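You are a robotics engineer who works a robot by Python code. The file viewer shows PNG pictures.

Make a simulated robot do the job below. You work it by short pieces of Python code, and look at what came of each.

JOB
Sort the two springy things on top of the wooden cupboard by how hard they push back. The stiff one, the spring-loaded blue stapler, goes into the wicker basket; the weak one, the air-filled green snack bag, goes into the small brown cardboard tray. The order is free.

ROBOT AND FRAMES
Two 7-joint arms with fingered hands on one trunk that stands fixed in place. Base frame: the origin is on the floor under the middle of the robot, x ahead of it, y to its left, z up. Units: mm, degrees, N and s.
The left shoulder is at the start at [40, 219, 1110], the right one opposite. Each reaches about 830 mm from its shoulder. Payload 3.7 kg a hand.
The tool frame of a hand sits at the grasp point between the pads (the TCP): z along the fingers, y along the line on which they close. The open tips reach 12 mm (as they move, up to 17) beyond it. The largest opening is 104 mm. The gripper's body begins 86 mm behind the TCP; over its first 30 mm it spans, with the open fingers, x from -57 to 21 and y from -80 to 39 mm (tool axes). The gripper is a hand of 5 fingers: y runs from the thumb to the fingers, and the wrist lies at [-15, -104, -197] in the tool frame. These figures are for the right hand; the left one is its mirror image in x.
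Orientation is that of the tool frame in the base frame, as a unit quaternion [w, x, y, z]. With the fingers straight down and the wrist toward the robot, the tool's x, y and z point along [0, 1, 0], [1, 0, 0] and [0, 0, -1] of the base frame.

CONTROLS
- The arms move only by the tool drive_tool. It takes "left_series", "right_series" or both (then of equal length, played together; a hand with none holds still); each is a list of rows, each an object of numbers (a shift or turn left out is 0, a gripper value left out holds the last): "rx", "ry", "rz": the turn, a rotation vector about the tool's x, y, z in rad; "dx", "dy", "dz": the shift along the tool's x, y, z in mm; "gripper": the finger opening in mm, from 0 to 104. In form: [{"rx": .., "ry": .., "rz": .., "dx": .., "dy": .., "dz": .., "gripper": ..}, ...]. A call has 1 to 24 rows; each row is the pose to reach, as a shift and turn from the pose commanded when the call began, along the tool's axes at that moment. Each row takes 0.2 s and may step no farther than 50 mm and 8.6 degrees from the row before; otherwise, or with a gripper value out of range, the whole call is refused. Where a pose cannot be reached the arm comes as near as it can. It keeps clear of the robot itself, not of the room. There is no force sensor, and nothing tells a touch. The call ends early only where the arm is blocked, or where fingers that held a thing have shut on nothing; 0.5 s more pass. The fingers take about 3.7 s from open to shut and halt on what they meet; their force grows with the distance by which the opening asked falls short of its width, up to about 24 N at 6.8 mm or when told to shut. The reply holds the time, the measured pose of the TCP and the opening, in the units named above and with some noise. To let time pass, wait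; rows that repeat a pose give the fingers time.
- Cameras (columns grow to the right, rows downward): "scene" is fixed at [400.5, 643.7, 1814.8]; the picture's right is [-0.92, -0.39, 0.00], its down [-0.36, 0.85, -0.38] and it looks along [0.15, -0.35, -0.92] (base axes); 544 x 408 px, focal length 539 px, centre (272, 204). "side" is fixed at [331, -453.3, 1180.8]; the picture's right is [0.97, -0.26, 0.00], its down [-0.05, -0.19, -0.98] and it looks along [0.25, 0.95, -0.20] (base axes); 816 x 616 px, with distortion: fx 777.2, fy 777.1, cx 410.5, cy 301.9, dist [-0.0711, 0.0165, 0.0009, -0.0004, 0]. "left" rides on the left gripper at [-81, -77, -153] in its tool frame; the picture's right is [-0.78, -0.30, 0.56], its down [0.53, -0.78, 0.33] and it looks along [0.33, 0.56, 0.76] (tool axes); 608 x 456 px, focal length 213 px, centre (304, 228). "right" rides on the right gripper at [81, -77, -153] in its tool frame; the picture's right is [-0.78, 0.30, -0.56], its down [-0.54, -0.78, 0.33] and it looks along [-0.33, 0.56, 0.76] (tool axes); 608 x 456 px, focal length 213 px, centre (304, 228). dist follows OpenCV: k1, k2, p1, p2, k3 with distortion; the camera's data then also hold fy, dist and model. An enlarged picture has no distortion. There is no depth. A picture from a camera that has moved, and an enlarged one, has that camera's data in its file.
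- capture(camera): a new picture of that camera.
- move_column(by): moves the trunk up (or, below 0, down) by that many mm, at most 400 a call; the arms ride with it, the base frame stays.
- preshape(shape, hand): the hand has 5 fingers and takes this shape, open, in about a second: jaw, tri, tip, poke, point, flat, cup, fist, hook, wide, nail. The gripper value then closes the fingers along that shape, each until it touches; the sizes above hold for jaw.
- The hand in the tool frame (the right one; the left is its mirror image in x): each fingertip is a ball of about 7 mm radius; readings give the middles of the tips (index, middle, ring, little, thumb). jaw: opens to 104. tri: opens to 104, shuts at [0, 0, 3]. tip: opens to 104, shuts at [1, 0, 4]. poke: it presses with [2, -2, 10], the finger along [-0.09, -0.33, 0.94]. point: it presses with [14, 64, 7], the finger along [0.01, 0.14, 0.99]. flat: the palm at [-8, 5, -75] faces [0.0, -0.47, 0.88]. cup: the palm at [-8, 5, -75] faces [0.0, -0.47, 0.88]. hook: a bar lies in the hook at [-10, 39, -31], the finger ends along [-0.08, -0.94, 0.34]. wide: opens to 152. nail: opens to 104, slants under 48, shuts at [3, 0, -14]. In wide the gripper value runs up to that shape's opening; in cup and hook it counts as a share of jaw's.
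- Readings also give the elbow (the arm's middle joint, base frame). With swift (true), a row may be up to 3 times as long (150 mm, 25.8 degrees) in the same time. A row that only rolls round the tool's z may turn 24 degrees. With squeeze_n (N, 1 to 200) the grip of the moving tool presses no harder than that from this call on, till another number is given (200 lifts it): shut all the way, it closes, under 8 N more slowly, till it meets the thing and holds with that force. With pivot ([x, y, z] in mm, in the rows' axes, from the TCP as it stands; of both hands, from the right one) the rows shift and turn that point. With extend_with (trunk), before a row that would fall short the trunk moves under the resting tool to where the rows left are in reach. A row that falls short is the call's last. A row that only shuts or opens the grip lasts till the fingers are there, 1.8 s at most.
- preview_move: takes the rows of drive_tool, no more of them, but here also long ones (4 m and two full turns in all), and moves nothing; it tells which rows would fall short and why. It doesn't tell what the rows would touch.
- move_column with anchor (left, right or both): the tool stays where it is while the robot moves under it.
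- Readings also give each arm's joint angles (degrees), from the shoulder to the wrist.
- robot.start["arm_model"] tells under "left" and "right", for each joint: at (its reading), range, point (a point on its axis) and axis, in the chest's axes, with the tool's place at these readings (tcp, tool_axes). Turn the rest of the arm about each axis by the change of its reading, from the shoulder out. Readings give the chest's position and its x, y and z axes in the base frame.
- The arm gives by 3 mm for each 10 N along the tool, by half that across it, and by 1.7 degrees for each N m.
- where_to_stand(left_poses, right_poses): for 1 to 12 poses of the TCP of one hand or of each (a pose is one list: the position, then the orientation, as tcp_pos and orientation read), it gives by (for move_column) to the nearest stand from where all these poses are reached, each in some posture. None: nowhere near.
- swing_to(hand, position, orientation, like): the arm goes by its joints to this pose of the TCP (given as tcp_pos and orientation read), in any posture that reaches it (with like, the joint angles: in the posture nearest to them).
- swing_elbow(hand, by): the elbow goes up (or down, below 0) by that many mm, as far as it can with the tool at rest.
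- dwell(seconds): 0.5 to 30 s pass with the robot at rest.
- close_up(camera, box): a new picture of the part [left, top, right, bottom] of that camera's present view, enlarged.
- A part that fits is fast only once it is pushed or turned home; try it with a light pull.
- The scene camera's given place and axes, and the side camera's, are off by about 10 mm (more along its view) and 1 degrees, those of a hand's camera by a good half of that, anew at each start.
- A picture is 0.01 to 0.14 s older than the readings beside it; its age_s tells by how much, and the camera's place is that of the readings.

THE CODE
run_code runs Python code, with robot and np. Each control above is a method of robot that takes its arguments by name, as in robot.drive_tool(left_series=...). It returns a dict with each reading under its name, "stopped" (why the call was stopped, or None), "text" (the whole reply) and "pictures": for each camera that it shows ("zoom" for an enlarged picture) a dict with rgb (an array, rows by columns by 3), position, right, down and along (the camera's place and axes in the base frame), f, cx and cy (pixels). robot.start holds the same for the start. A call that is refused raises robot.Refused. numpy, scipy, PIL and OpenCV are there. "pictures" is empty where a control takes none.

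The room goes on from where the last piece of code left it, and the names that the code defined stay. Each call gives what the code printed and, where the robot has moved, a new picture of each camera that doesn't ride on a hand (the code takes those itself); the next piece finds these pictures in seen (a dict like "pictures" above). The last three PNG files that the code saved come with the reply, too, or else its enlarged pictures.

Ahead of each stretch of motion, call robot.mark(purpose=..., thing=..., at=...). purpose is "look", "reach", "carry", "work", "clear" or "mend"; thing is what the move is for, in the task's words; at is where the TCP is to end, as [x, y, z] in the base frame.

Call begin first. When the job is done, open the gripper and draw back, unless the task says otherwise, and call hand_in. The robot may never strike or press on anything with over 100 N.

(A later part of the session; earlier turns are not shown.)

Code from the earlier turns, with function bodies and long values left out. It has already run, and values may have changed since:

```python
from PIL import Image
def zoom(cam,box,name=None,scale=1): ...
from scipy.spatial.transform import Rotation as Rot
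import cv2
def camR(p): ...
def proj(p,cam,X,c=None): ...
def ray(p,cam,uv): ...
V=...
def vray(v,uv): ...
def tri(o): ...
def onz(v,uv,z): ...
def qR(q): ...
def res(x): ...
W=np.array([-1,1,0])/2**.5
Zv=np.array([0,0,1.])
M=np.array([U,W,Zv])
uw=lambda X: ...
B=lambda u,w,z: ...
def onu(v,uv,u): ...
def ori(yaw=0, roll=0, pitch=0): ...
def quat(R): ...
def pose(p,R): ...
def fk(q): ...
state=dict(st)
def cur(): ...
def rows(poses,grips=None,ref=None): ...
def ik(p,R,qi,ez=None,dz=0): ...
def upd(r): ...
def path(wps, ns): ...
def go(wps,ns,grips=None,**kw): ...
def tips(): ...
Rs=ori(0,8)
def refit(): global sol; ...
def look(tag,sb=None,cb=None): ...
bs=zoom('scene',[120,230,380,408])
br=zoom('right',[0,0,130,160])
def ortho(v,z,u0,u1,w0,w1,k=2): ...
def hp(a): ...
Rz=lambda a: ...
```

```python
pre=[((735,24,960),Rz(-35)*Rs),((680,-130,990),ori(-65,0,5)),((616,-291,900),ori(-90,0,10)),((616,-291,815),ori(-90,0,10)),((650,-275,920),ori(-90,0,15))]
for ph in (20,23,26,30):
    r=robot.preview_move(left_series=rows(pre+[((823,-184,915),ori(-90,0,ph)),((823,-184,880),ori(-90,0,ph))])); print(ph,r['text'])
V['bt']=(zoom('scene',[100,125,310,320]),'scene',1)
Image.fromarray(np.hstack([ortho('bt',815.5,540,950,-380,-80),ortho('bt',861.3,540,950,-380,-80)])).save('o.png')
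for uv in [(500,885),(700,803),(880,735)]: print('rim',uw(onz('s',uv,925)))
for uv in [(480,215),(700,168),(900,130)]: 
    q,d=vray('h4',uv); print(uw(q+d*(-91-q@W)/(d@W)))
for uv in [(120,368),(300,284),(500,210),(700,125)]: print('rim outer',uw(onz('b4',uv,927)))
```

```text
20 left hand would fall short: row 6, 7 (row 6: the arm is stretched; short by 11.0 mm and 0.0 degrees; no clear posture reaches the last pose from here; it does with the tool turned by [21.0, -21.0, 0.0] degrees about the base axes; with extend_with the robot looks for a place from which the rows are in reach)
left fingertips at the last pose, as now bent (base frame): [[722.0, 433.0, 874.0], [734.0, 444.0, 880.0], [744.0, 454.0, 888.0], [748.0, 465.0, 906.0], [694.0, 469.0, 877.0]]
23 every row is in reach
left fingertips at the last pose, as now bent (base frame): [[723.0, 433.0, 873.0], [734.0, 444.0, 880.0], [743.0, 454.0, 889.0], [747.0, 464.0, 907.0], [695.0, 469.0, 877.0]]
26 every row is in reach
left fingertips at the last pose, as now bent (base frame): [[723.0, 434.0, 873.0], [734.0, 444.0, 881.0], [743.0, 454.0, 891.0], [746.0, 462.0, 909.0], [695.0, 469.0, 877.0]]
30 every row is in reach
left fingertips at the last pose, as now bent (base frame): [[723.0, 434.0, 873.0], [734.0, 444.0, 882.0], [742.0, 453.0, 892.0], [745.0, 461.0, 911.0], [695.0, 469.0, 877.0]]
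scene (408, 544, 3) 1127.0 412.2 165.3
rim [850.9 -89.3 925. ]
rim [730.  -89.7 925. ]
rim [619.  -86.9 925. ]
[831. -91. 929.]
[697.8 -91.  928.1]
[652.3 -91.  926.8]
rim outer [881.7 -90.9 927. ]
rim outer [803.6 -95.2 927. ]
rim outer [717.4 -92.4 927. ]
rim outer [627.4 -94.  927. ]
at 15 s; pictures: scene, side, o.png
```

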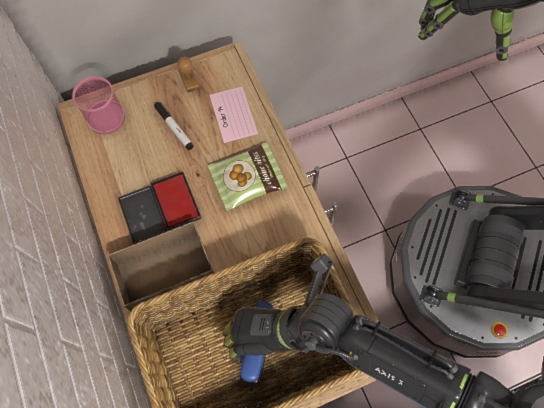

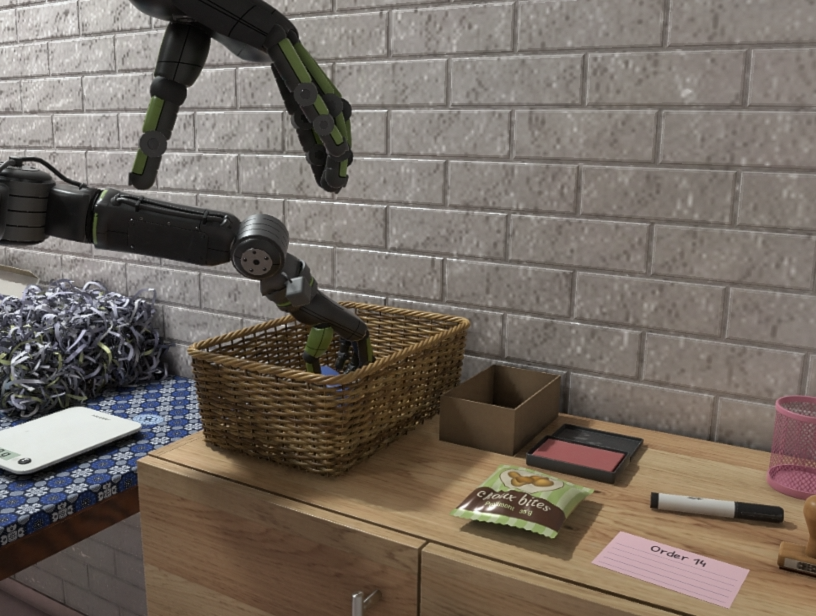

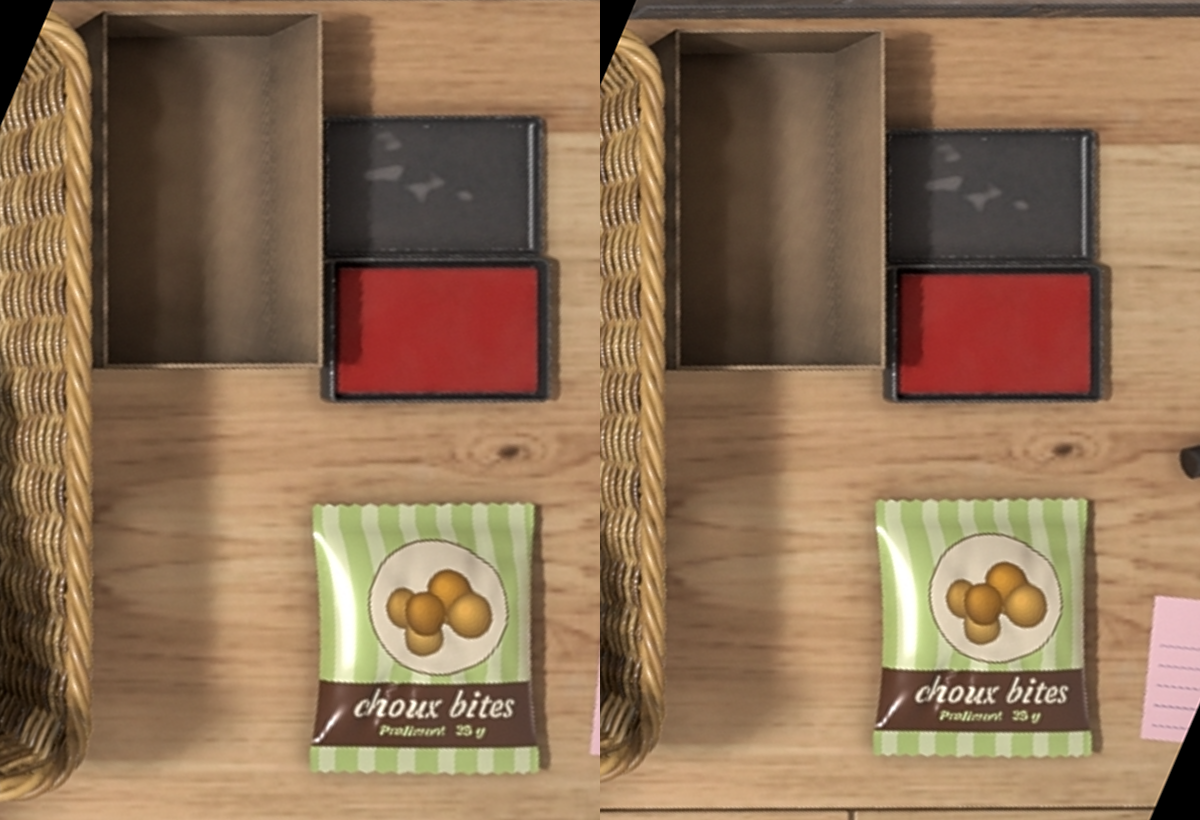

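```python
robot.mark(purpose='clear',thing='blue stapler',at=B(732,24,950).tolist())
try:
    r=upd(robot.preshape(shape='wide',hand='left'))
except robot.Refused as e:
    print('refused',e); r=None
if r is not None:
    print(state['left_fingertips'],[uw(t) for t in tips()])
    if r['stopped'] is None and r['left_opening']>100:
        Rb=ori(-90,0,10)
        robot.mark(purpose='reach',thing='green snack bag',at=B(617,-291,815).tolist())
        r=go([((730,24,945),Rz(-35)*Rs),((705,-25,990),ori(-48,3,0)),((655,-180,985),ori(-75,0,7)),((622,-275,925),Rb),((617,-291,858),Rb)],[3,5,9,12,15],130)
        print(state['left_fingertips'],[uw(t) for t in tips()])
        look('5',[420,400,640,565],[170,100,330,220])
        for v in ['h5','a5','b5']:
            p,cam,s=V[v]; print(v,(proj(p,cam,tips())*s).round(0).tolist())
```

```text
t 16.3 stopped None tcp [735.2  24.6 854.1] open 148.1 q [94.7, 80.1, -105.6, 89.0, 67.1, -47.5, 27.5] chest [0.2, 2.8, 1108.7]
[[-6.2, 81.2, -12.8], [11.8, 81.8, -11.7], [26.8, 79.5, -14.5], [47.3, 72.0, -30.8], [0.1, -82.0, -12.8]] [array([797.4, -28.2, 866. ]), array([808.2, -13.8, 867.4]), array([ 8.145e+02, -6.000e-01,  8.722e+02]), array([818.7,  18.5, 891.1]), array([667. ,  70.1, 866.7])]
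max step 44.9 7.2
t 19.8 stopped None tcp [ 616.7 -289.9  856.1] open 130.2 q [89.3, 41.2, -99.3, 71.1, 94.6, -42.8, -19.9] chest [2.2, 2.4, 1109.4]
[[-6.1, 72.0, -4.7], [10.6, 71.6, -3.7], [27.0, 72.3, -8.4], [43.2, 68.8, -28.4], [-0.9, -72.8, -5.9]] [array([ 609.8, -361.9,  859.1]), array([ 626.4, -361.6,  861.1]), array([ 641.7, -362.4,  868.6]), array([ 654.1, -359.1,  891.1]), array([ 615. , -217.2,  862.3])]
side (612, 816, 3) 2824.3 -32.1 -356.9
scene (408, 544, 3) 1831.3 346.8 353.6
h5 [[577.0, 421.0], [555.0, 440.0], [527.0, 452.0], [480.0, 460.0], [667.0, 735.0]]
a5 [[610.0, 308.0], [627.0, 279.0], [649.0, 234.0], [656.0, 141.0], [135.0, 178.0]]
b5 [[497.0, 234.0], [445.0, 251.0], [394.0, 255.0], [350.0, 241.0], [665.0, 645.0]]
at 20 s; pictures: scene, side, h5.png, a5.png, b5.png
```

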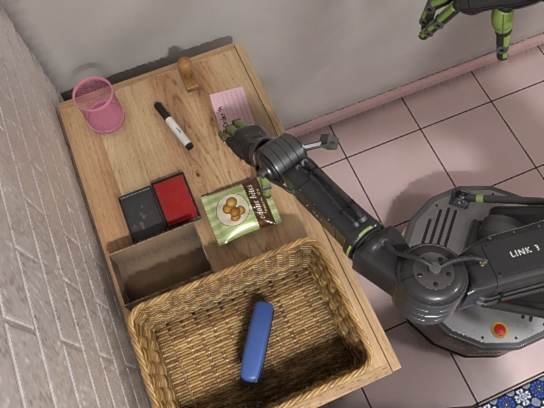

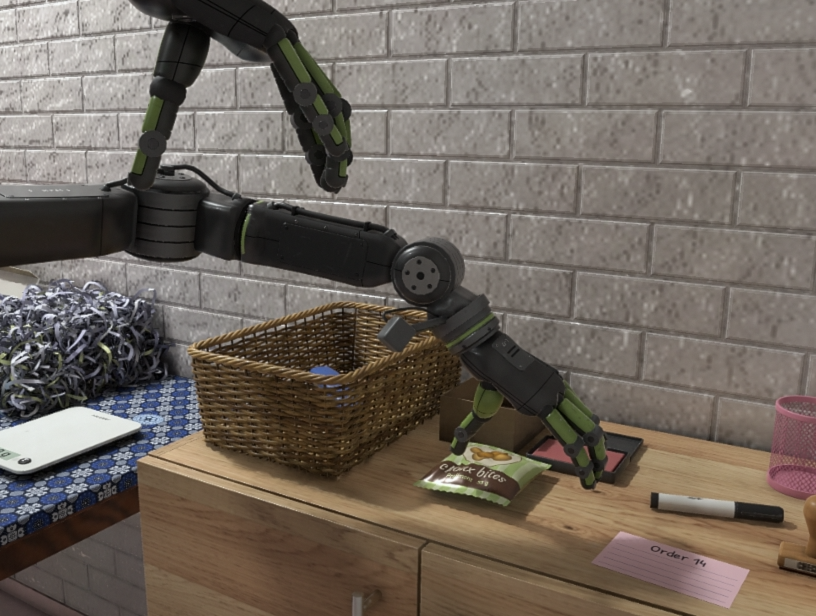

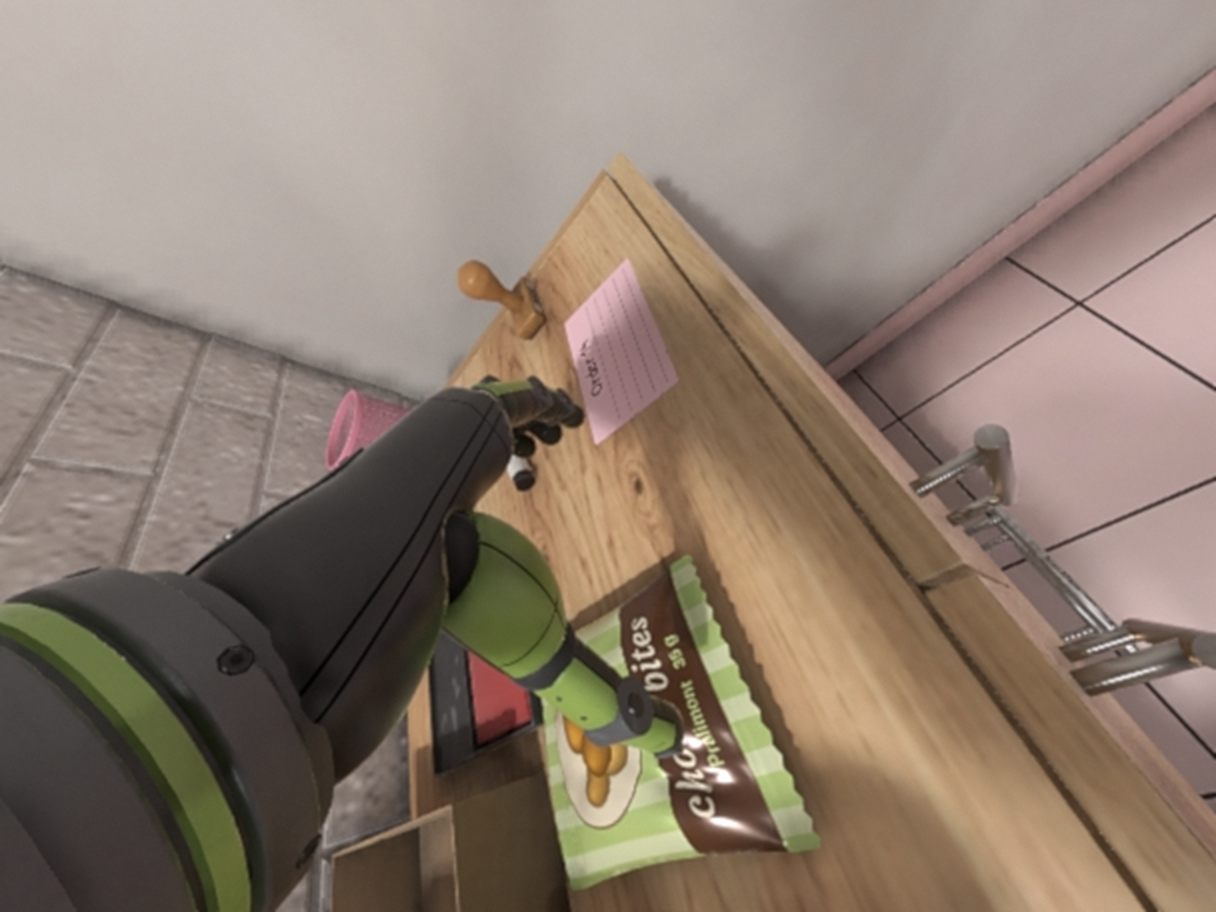

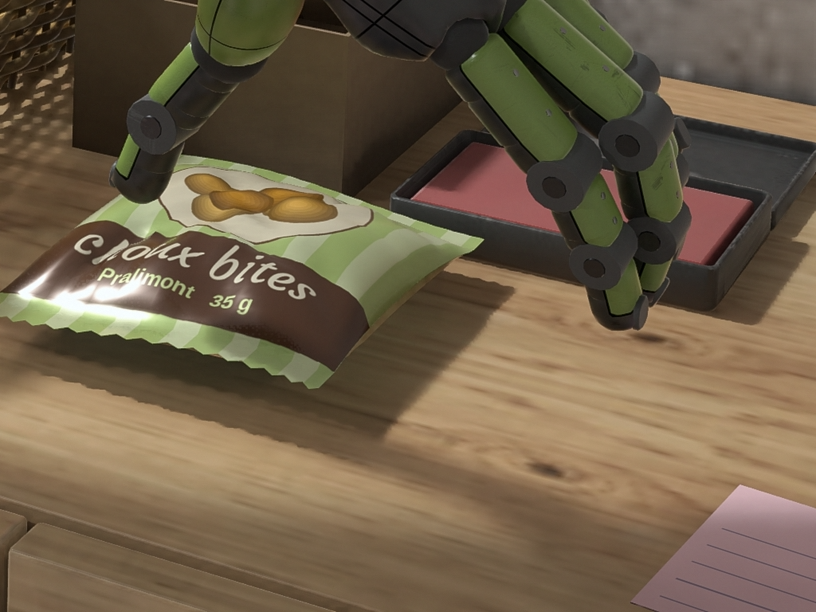

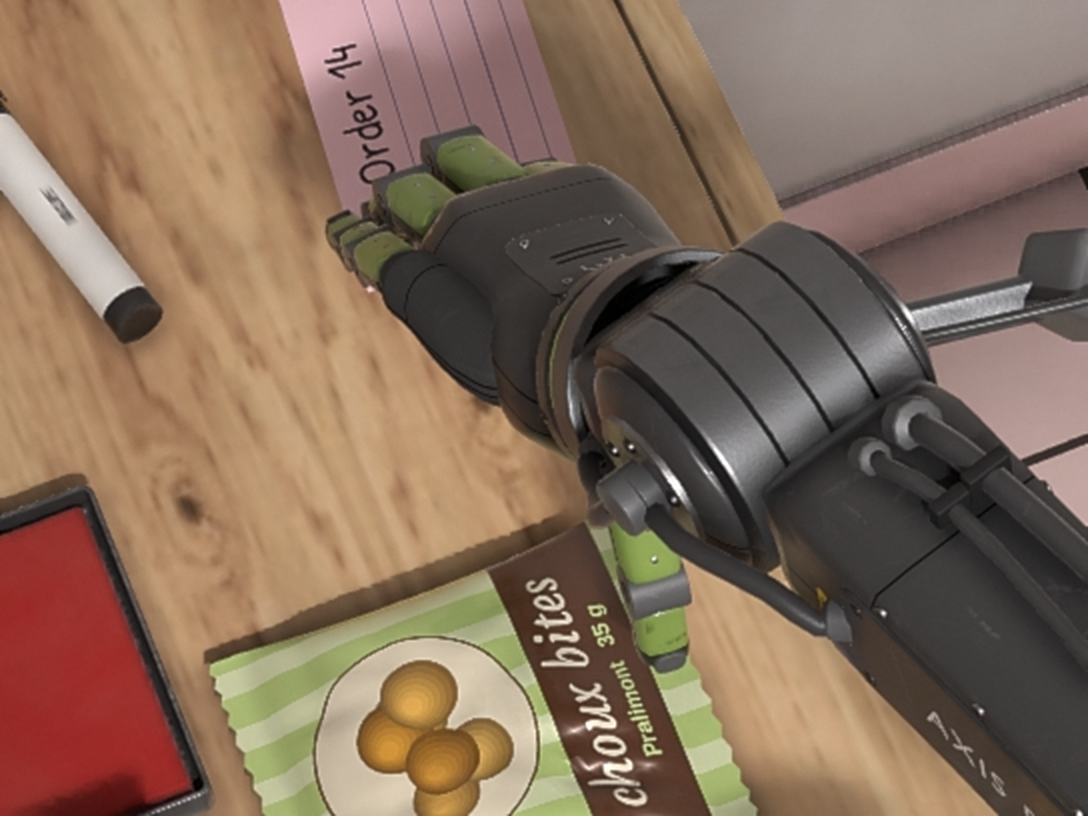

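```python
V['a6']=(zoom('side',[405,410,565,530],'a6.png'),'side',1)
V['b6']=(zoom('scene',[180,165,300,255],'b6.png',2),'scene',2)
V['bt']=(zoom('scene',[100,125,310,320]),'scene',1)
Image.fromarray(np.hstack([ortho('bt',815.5,540,950,-380,-80),ortho('bt',861.3,540,950,-380,-80)])).save('o.png')
```

```text
side (612, 816, 3) 3904.4 30.2 -543.6
scene (408, 544, 3) 2441.7 417.1 176.8
scene (408, 544, 3) 1127.0 412.2 165.3
at 20 s; pictures: a6.png, b6.png, o.png
```

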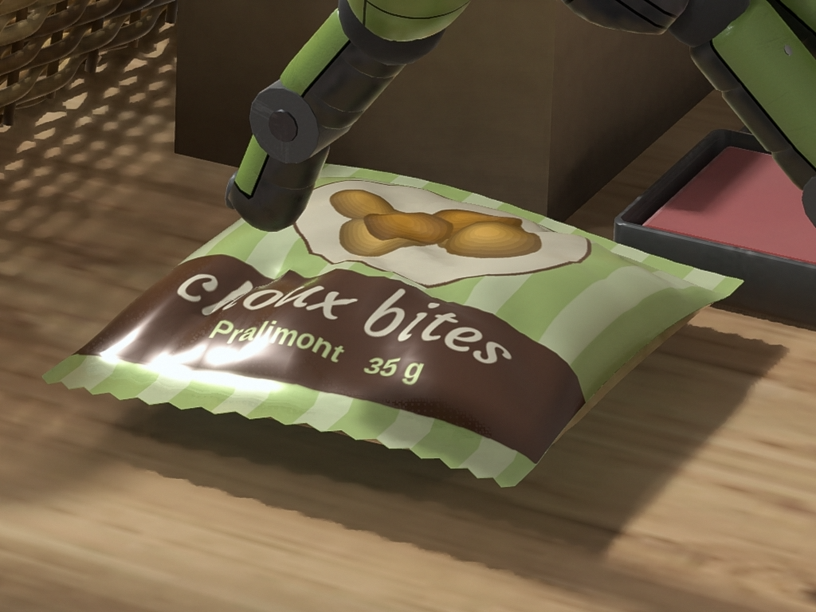

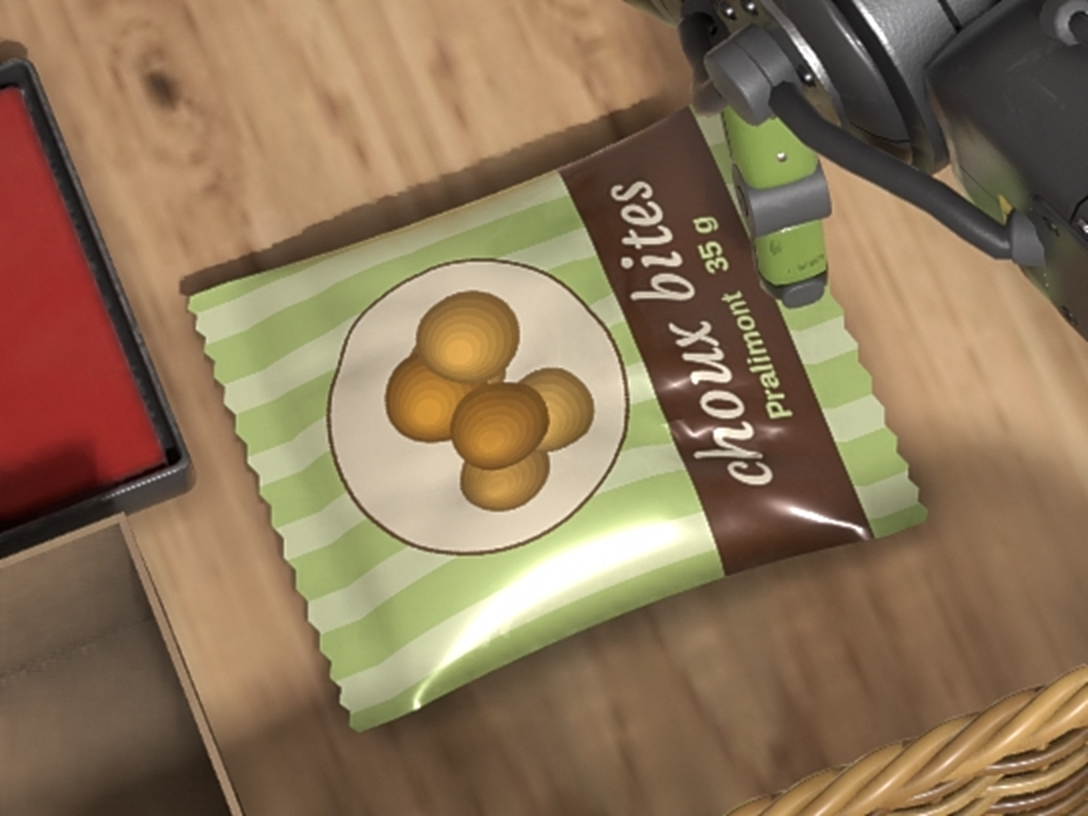

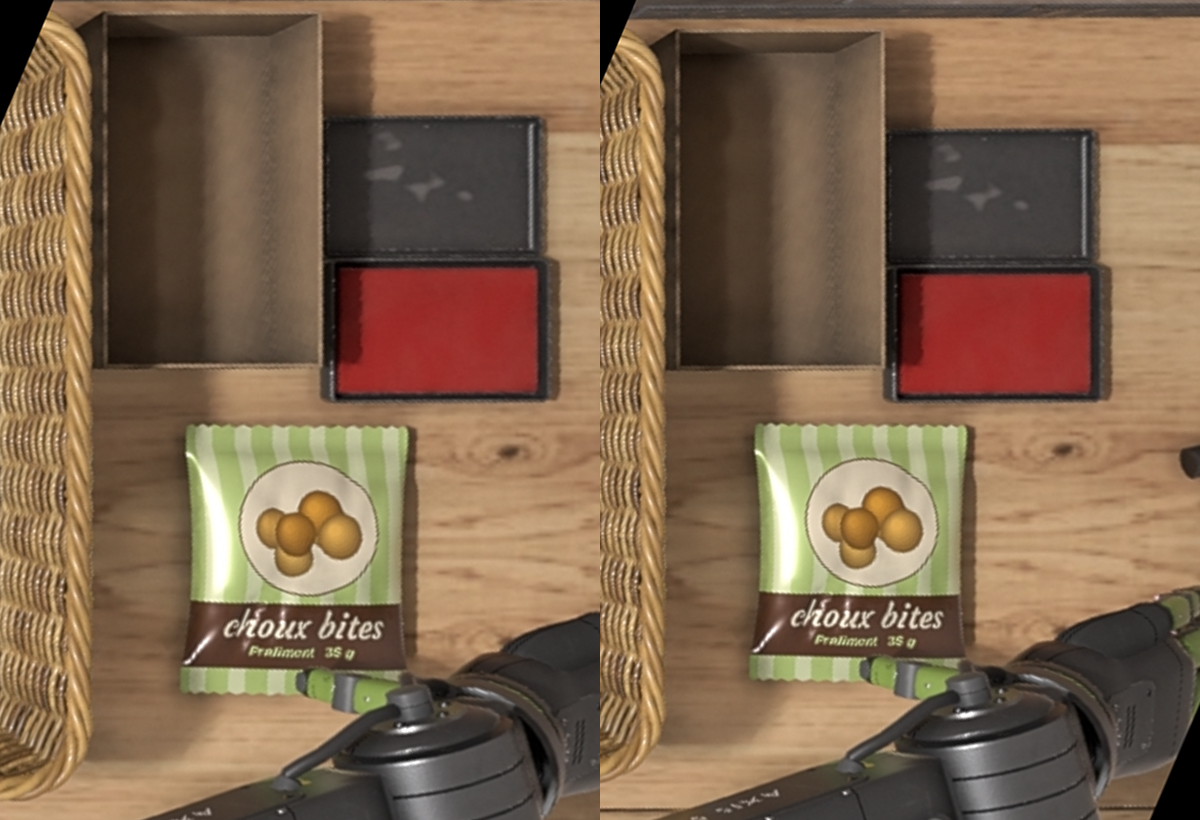

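```python
for n,o in dict(FR=dict(a6=(745,280),b6=(187,296)),FL=dict(b6=(357,732),h5=(574,891)),NL=dict(a6=(41,377),b6=(930,519),h5=(821,847)),NR=dict(a6=(514,487),h5=(688,555))).items():
    X,r_=tri(o); print(n,uw(X),r_)
robot.mark(purpose='reach',thing='green snack bag',at=B(657,-228,815).tolist())
ps=path([((650,-238,853),Rb),((657,-228,838),Rb),((657,-228,815),Rb)],[3,5,8])
r=upd(robot.drive_tool(left_series=rows(ps)))
print([uw(t) for t in tips()])
look('7',[385,390,585,540],[180,165,300,255])
```

```text
FR [ 736.1 -284.4  813.9] [np.float64(0.3), np.float64(0.3)]
FL [ 737.  -172.2  818. ] [np.float64(0.3), np.float64(0.3)]
NL [ 603.8 -170.7  813.7] [np.float64(0.2), np.float64(0.2), np.float64(0.3)]
NR [ 602.9 -282.7  818. ] [np.float64(0.4), np.float64(0.4)]
max step 27.7 0.2
t 21.9 stopped None tcp [ 656.5 -229.8  815.9] open 130.2 q [84.1, 48.7, -97.8, 69.4, 101.4, -40.1, -33.5] chest [2.2, 1.7, 1104.8]
[array([ 649.5, -301.8,  819.6]), array([ 666.1, -301.4,  821.5]), array([ 681.4, -302.2,  828.9]), array([ 694. , -298.7,  851.4]), array([ 654.8, -157. ,  821.4])]
side (612, 816, 3) 3126.1 104.8 -354.8
scene (408, 544, 3) 2441.7 417.1 176.8
at 22 s; pictures: scene, side, h7.png, a7.png, b7.png
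```

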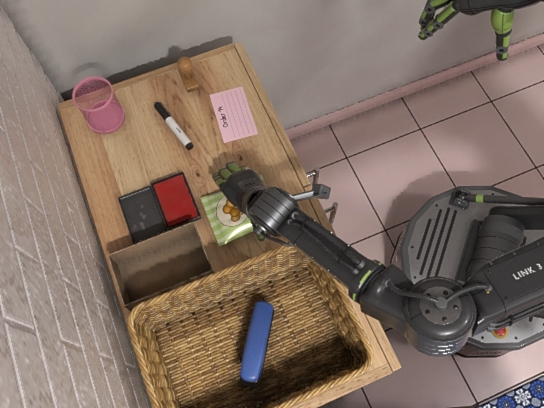

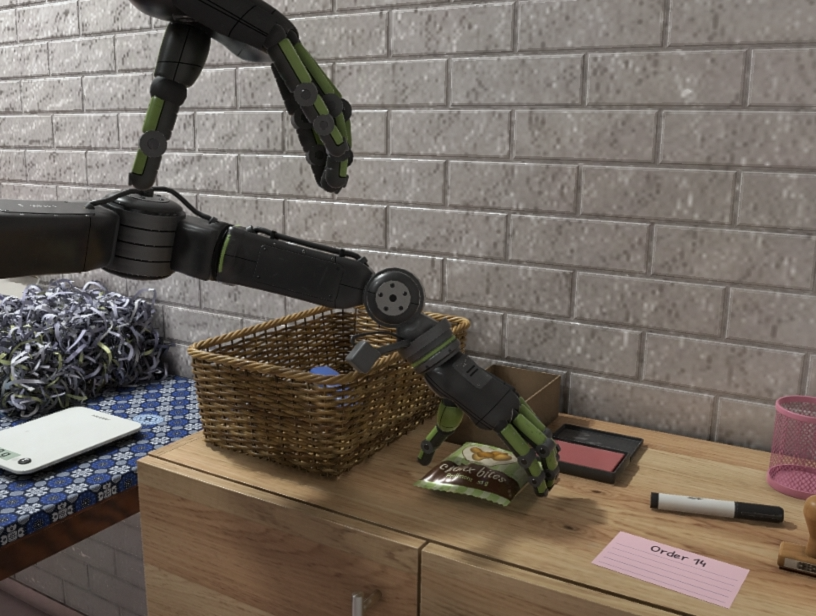

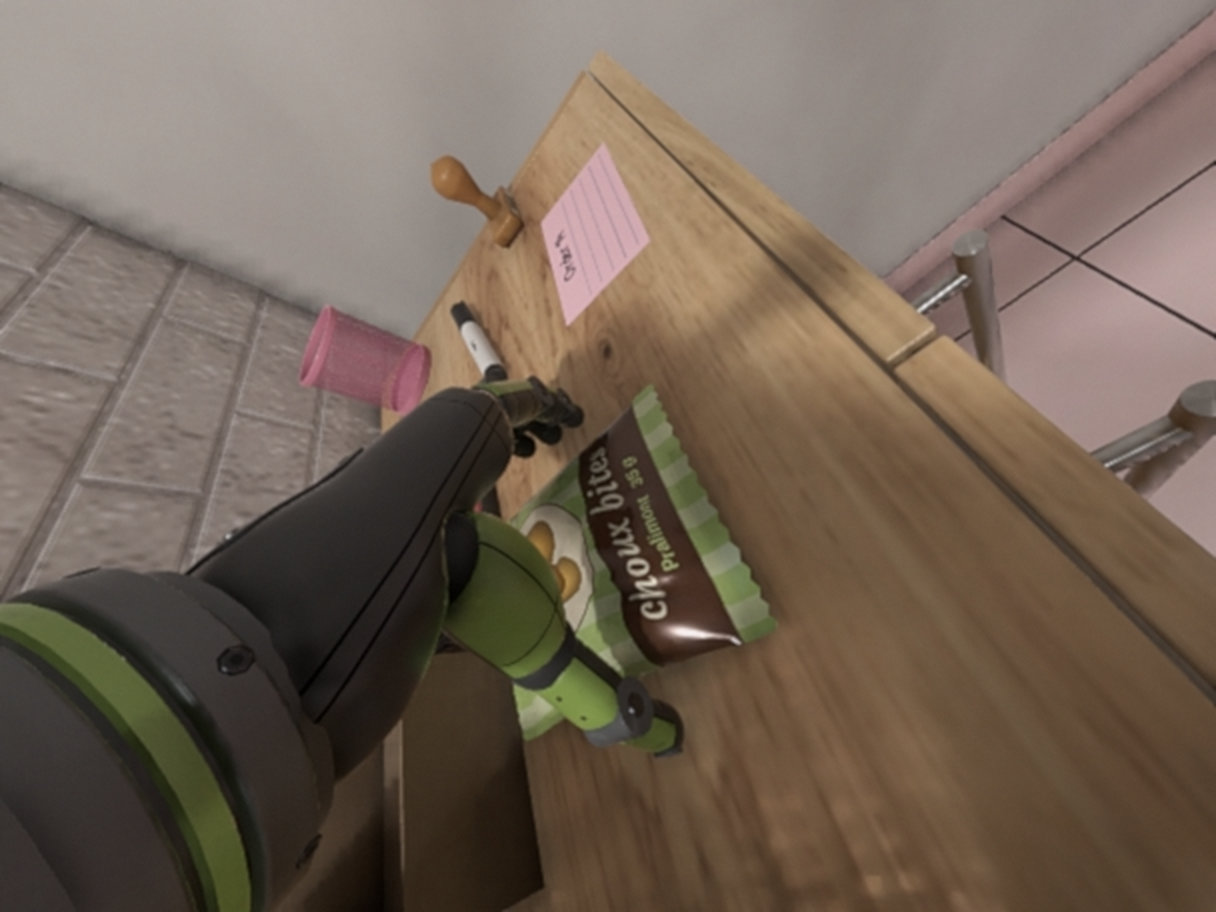

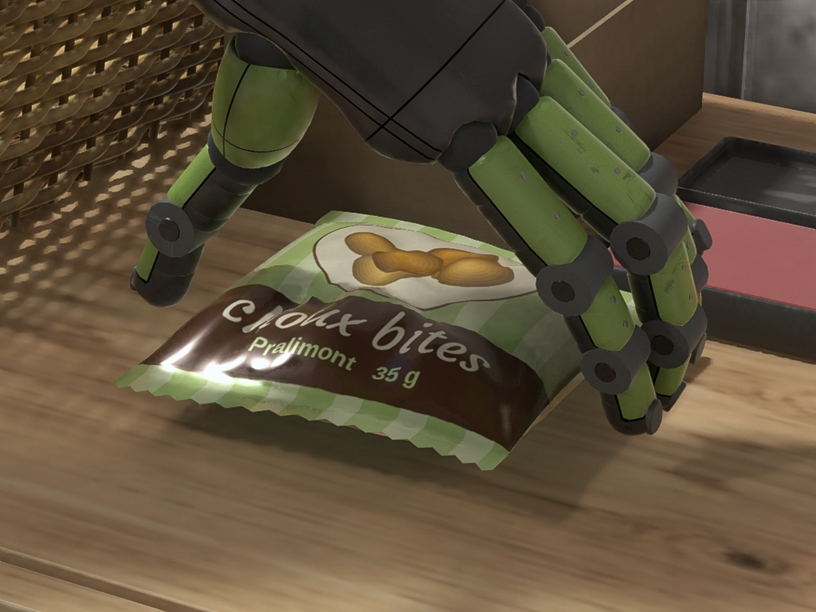

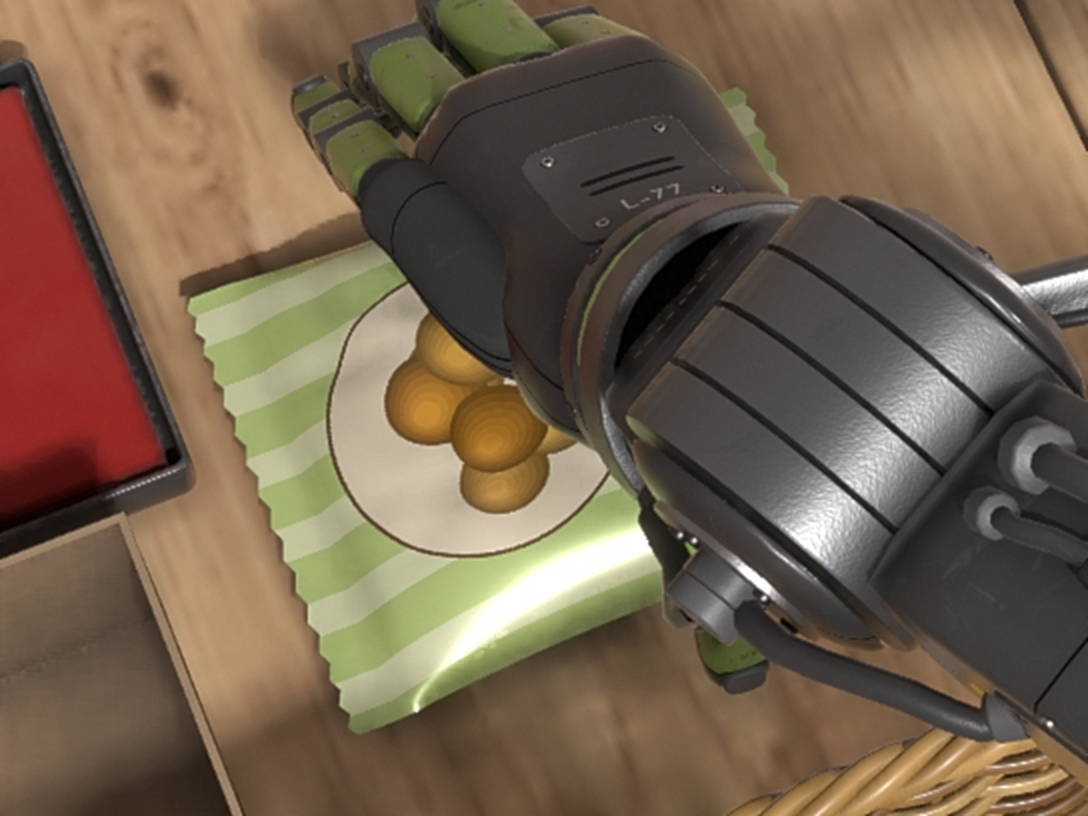

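```python
ps=[((657,-228.5,813.5),Rb)]*3
r=upd(robot.drive_tool(left_series=rows(ps,[122,60,60]),squeeze_n=8))
print(state['left_fingertips'],[uw(t) for t in tips()])
look('8',[385,390,585,540],[180,165,300,255])
```

```text
t 24.4 stopped None tcp [ 657.1 -227.5  813.7] open 49.2 q [83.8, 48.7, -97.7, 69.3, 101.5, -39.8, -33.8] chest [2.1, 1.6, 1104.8]
[[-5.4, 29.3, 4.0], [9.9, 28.5, 4.0], [27.6, 25.9, 0.9], [42.2, 26.1, -12.4], [-0.8, -35.8, 3.0]] [array([ 652.4, -256.8,  808.9]), array([ 667.5, -256. ,  811.5]), array([ 684.4, -253.4,  817.6]), array([ 696.5, -253.7,  833.2]), array([ 656.9, -191.7,  810.5])]
side (612, 816, 3) 3126.1 104.8 -354.8
scene (408, 544, 3) 2441.7 417.1 176.8
at 25 s; pictures: scene, side, h8.png, a8.png, b8.png
```

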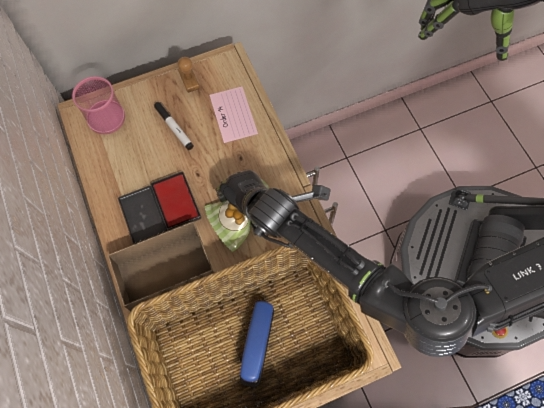

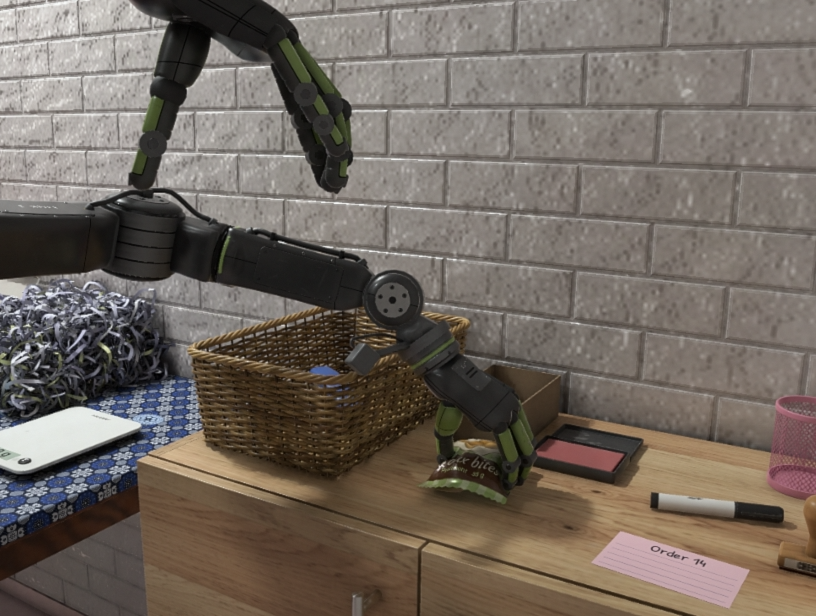

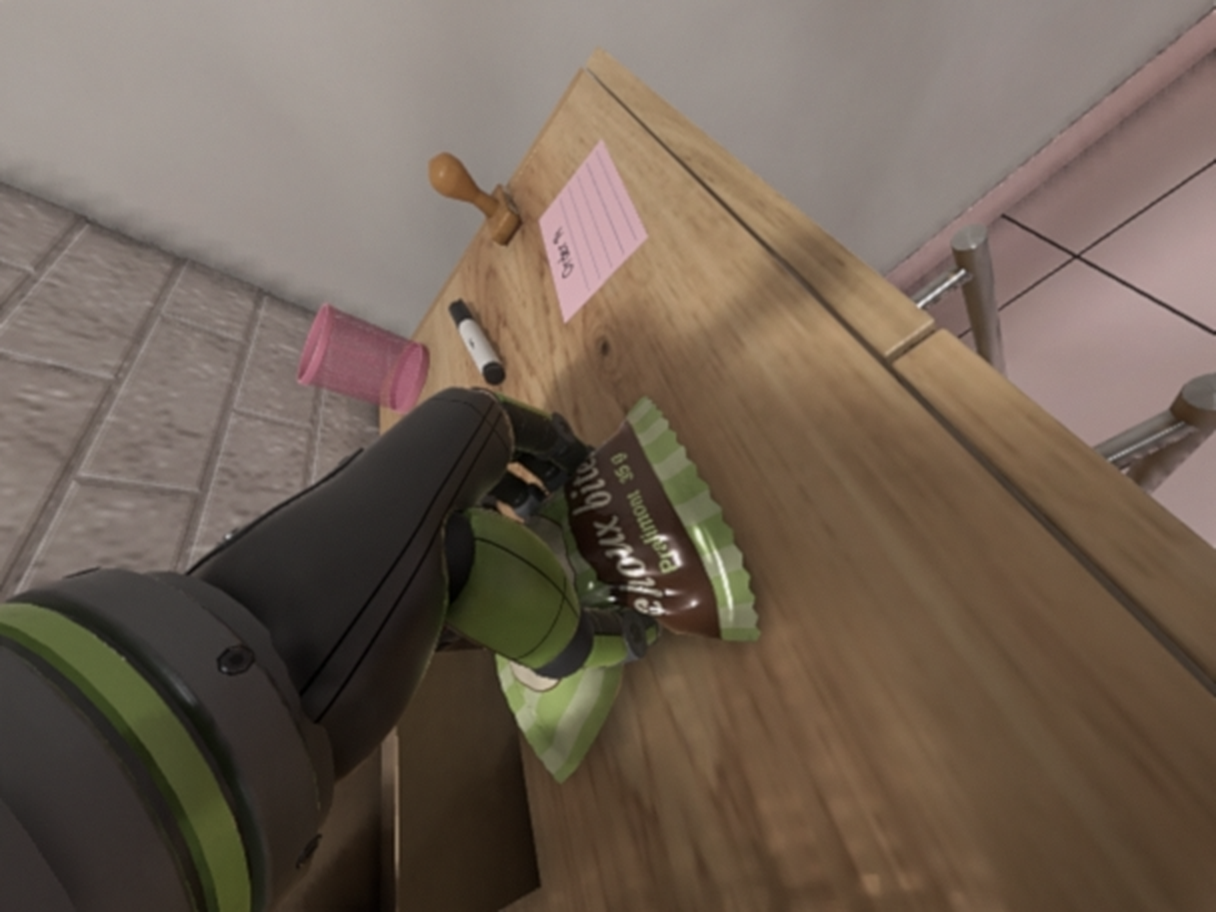

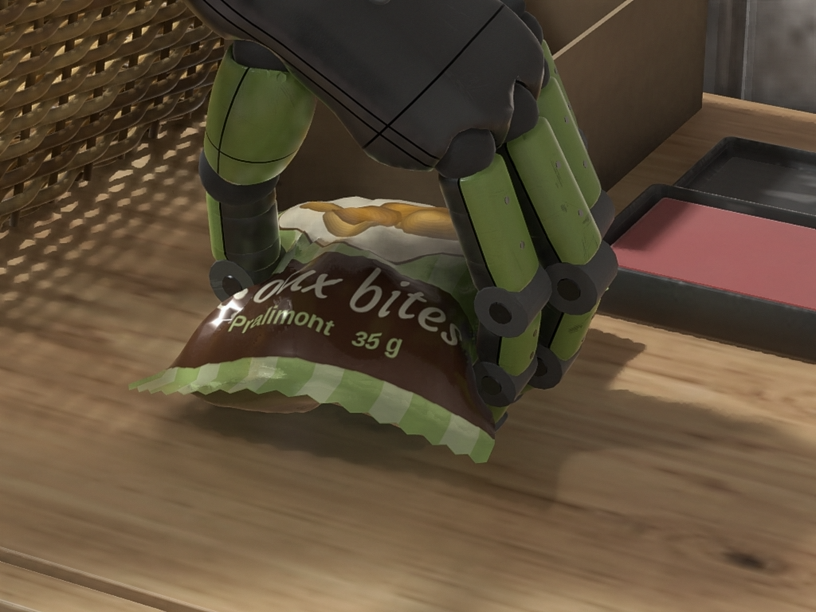

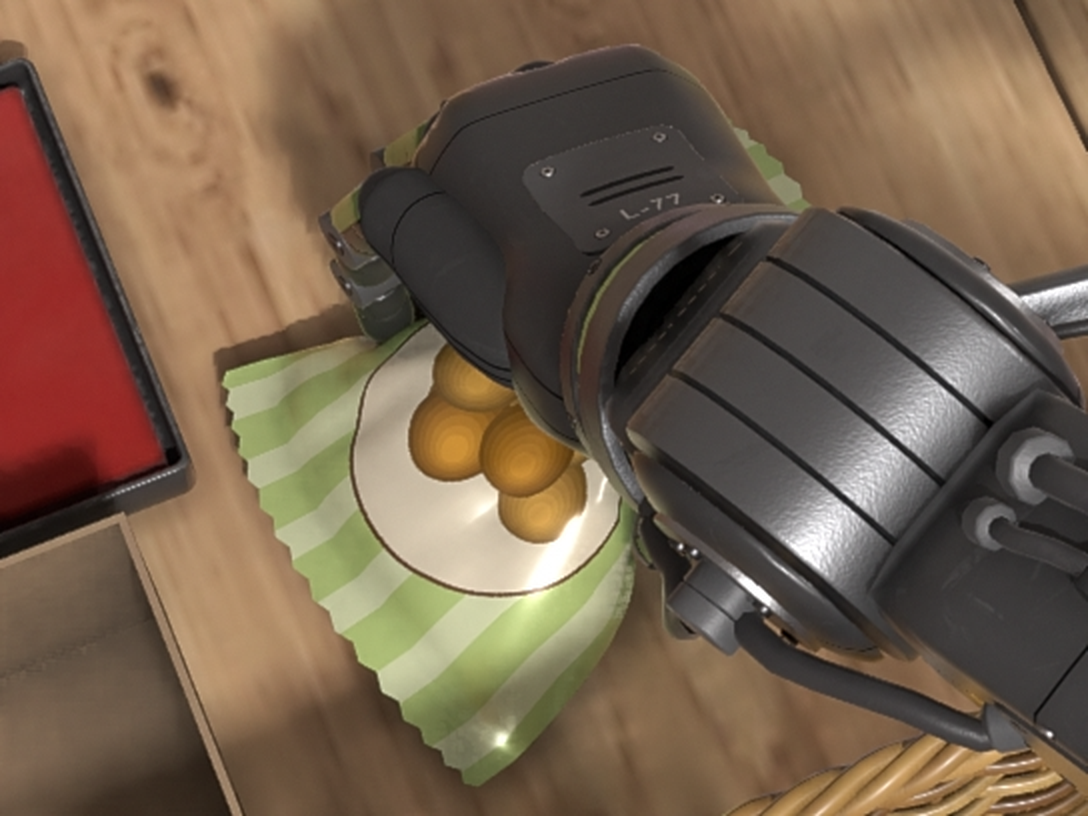

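```python
for n,uv,u in [('thumb ip',(209,278),655),('thumb mcp',(198,170),650),('thumb base',(205,125),645),('idx dip',(515,380),647),('idx pip',(530,310),643),('mid dip',(562,365),662),('mid pip',(595,285),660),('mid mcp',(540,105),650)]:
    X=onu('a8',uv,u); p,R=cur(); print(n,uw(X),R.inv().apply(X-p).round(0))
robot.mark(purpose='carry',thing='green snack bag',at=B(830,-170,840).tolist())
Rt=ori(-90,0,26)
r=go([((662,-226,870),ori(-90,0,12)),((720,-203,912),ori(-90,0,19)),((800,-177,915),Rt),((826,-171,902),Rt)],[4,7,10,13])
print(state['left_fingertips'],[uw(t) for t in tips()])
look('9',[410,290,610,460],[90,200,240,315])
```

```text
thumb ip [ 655.  -172.4  825.8] [ -0. -55. -12.]
thumb mcp [ 650.  -170.7  859.8] [  1. -57. -47.]
thumb base [ 645.  -175.1  875.7] [ -1. -52. -63.]
idx dip [ 647.  -270.1  821.9] [ -8.  43. -10.]
idx pip [ 643.  -274.9  844.7] [ -8.  48. -33.]
mid dip [ 662.  -277.5  822.2] [ 6. 50. -7.]
mid pip [ 660.  -286.4  848.2] [  9.  59. -33.]
mid mcp [ 650.  -272.2  899.4] [  8.  45. -86.]
max step 32.2 2.3
t 27.7 stopped None tcp [ 824.3 -170.3  902.7] open 48.1 q [86.9, 41.6, -85.5, 32.3, 108.3, -49.4, -71.3] chest [2.3, 1.9, 1104.6]
[[-4.7, 27.9, 4.1], [10.0, 27.0, 3.3], [28.0, 24.5, -0.4], [42.4, 23.6, -11.8], [0.4, -37.3, 3.2]] [array([ 822. , -198.2,  896.9]), array([ 834.8, -197.3,  904.2]), array([ 849.2, -194.8,  915.5]), array([ 857.1, -193.8,  932.1]), array([ 825.9, -133. ,  900. ])]
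side (612, 816, 3) 2778.1 49.5 42.9
scene (408, 544, 3) 1910.9 651.6 14.2
at 28 s; pictures: scene, side, h9.png, a9.png, b9.png
```

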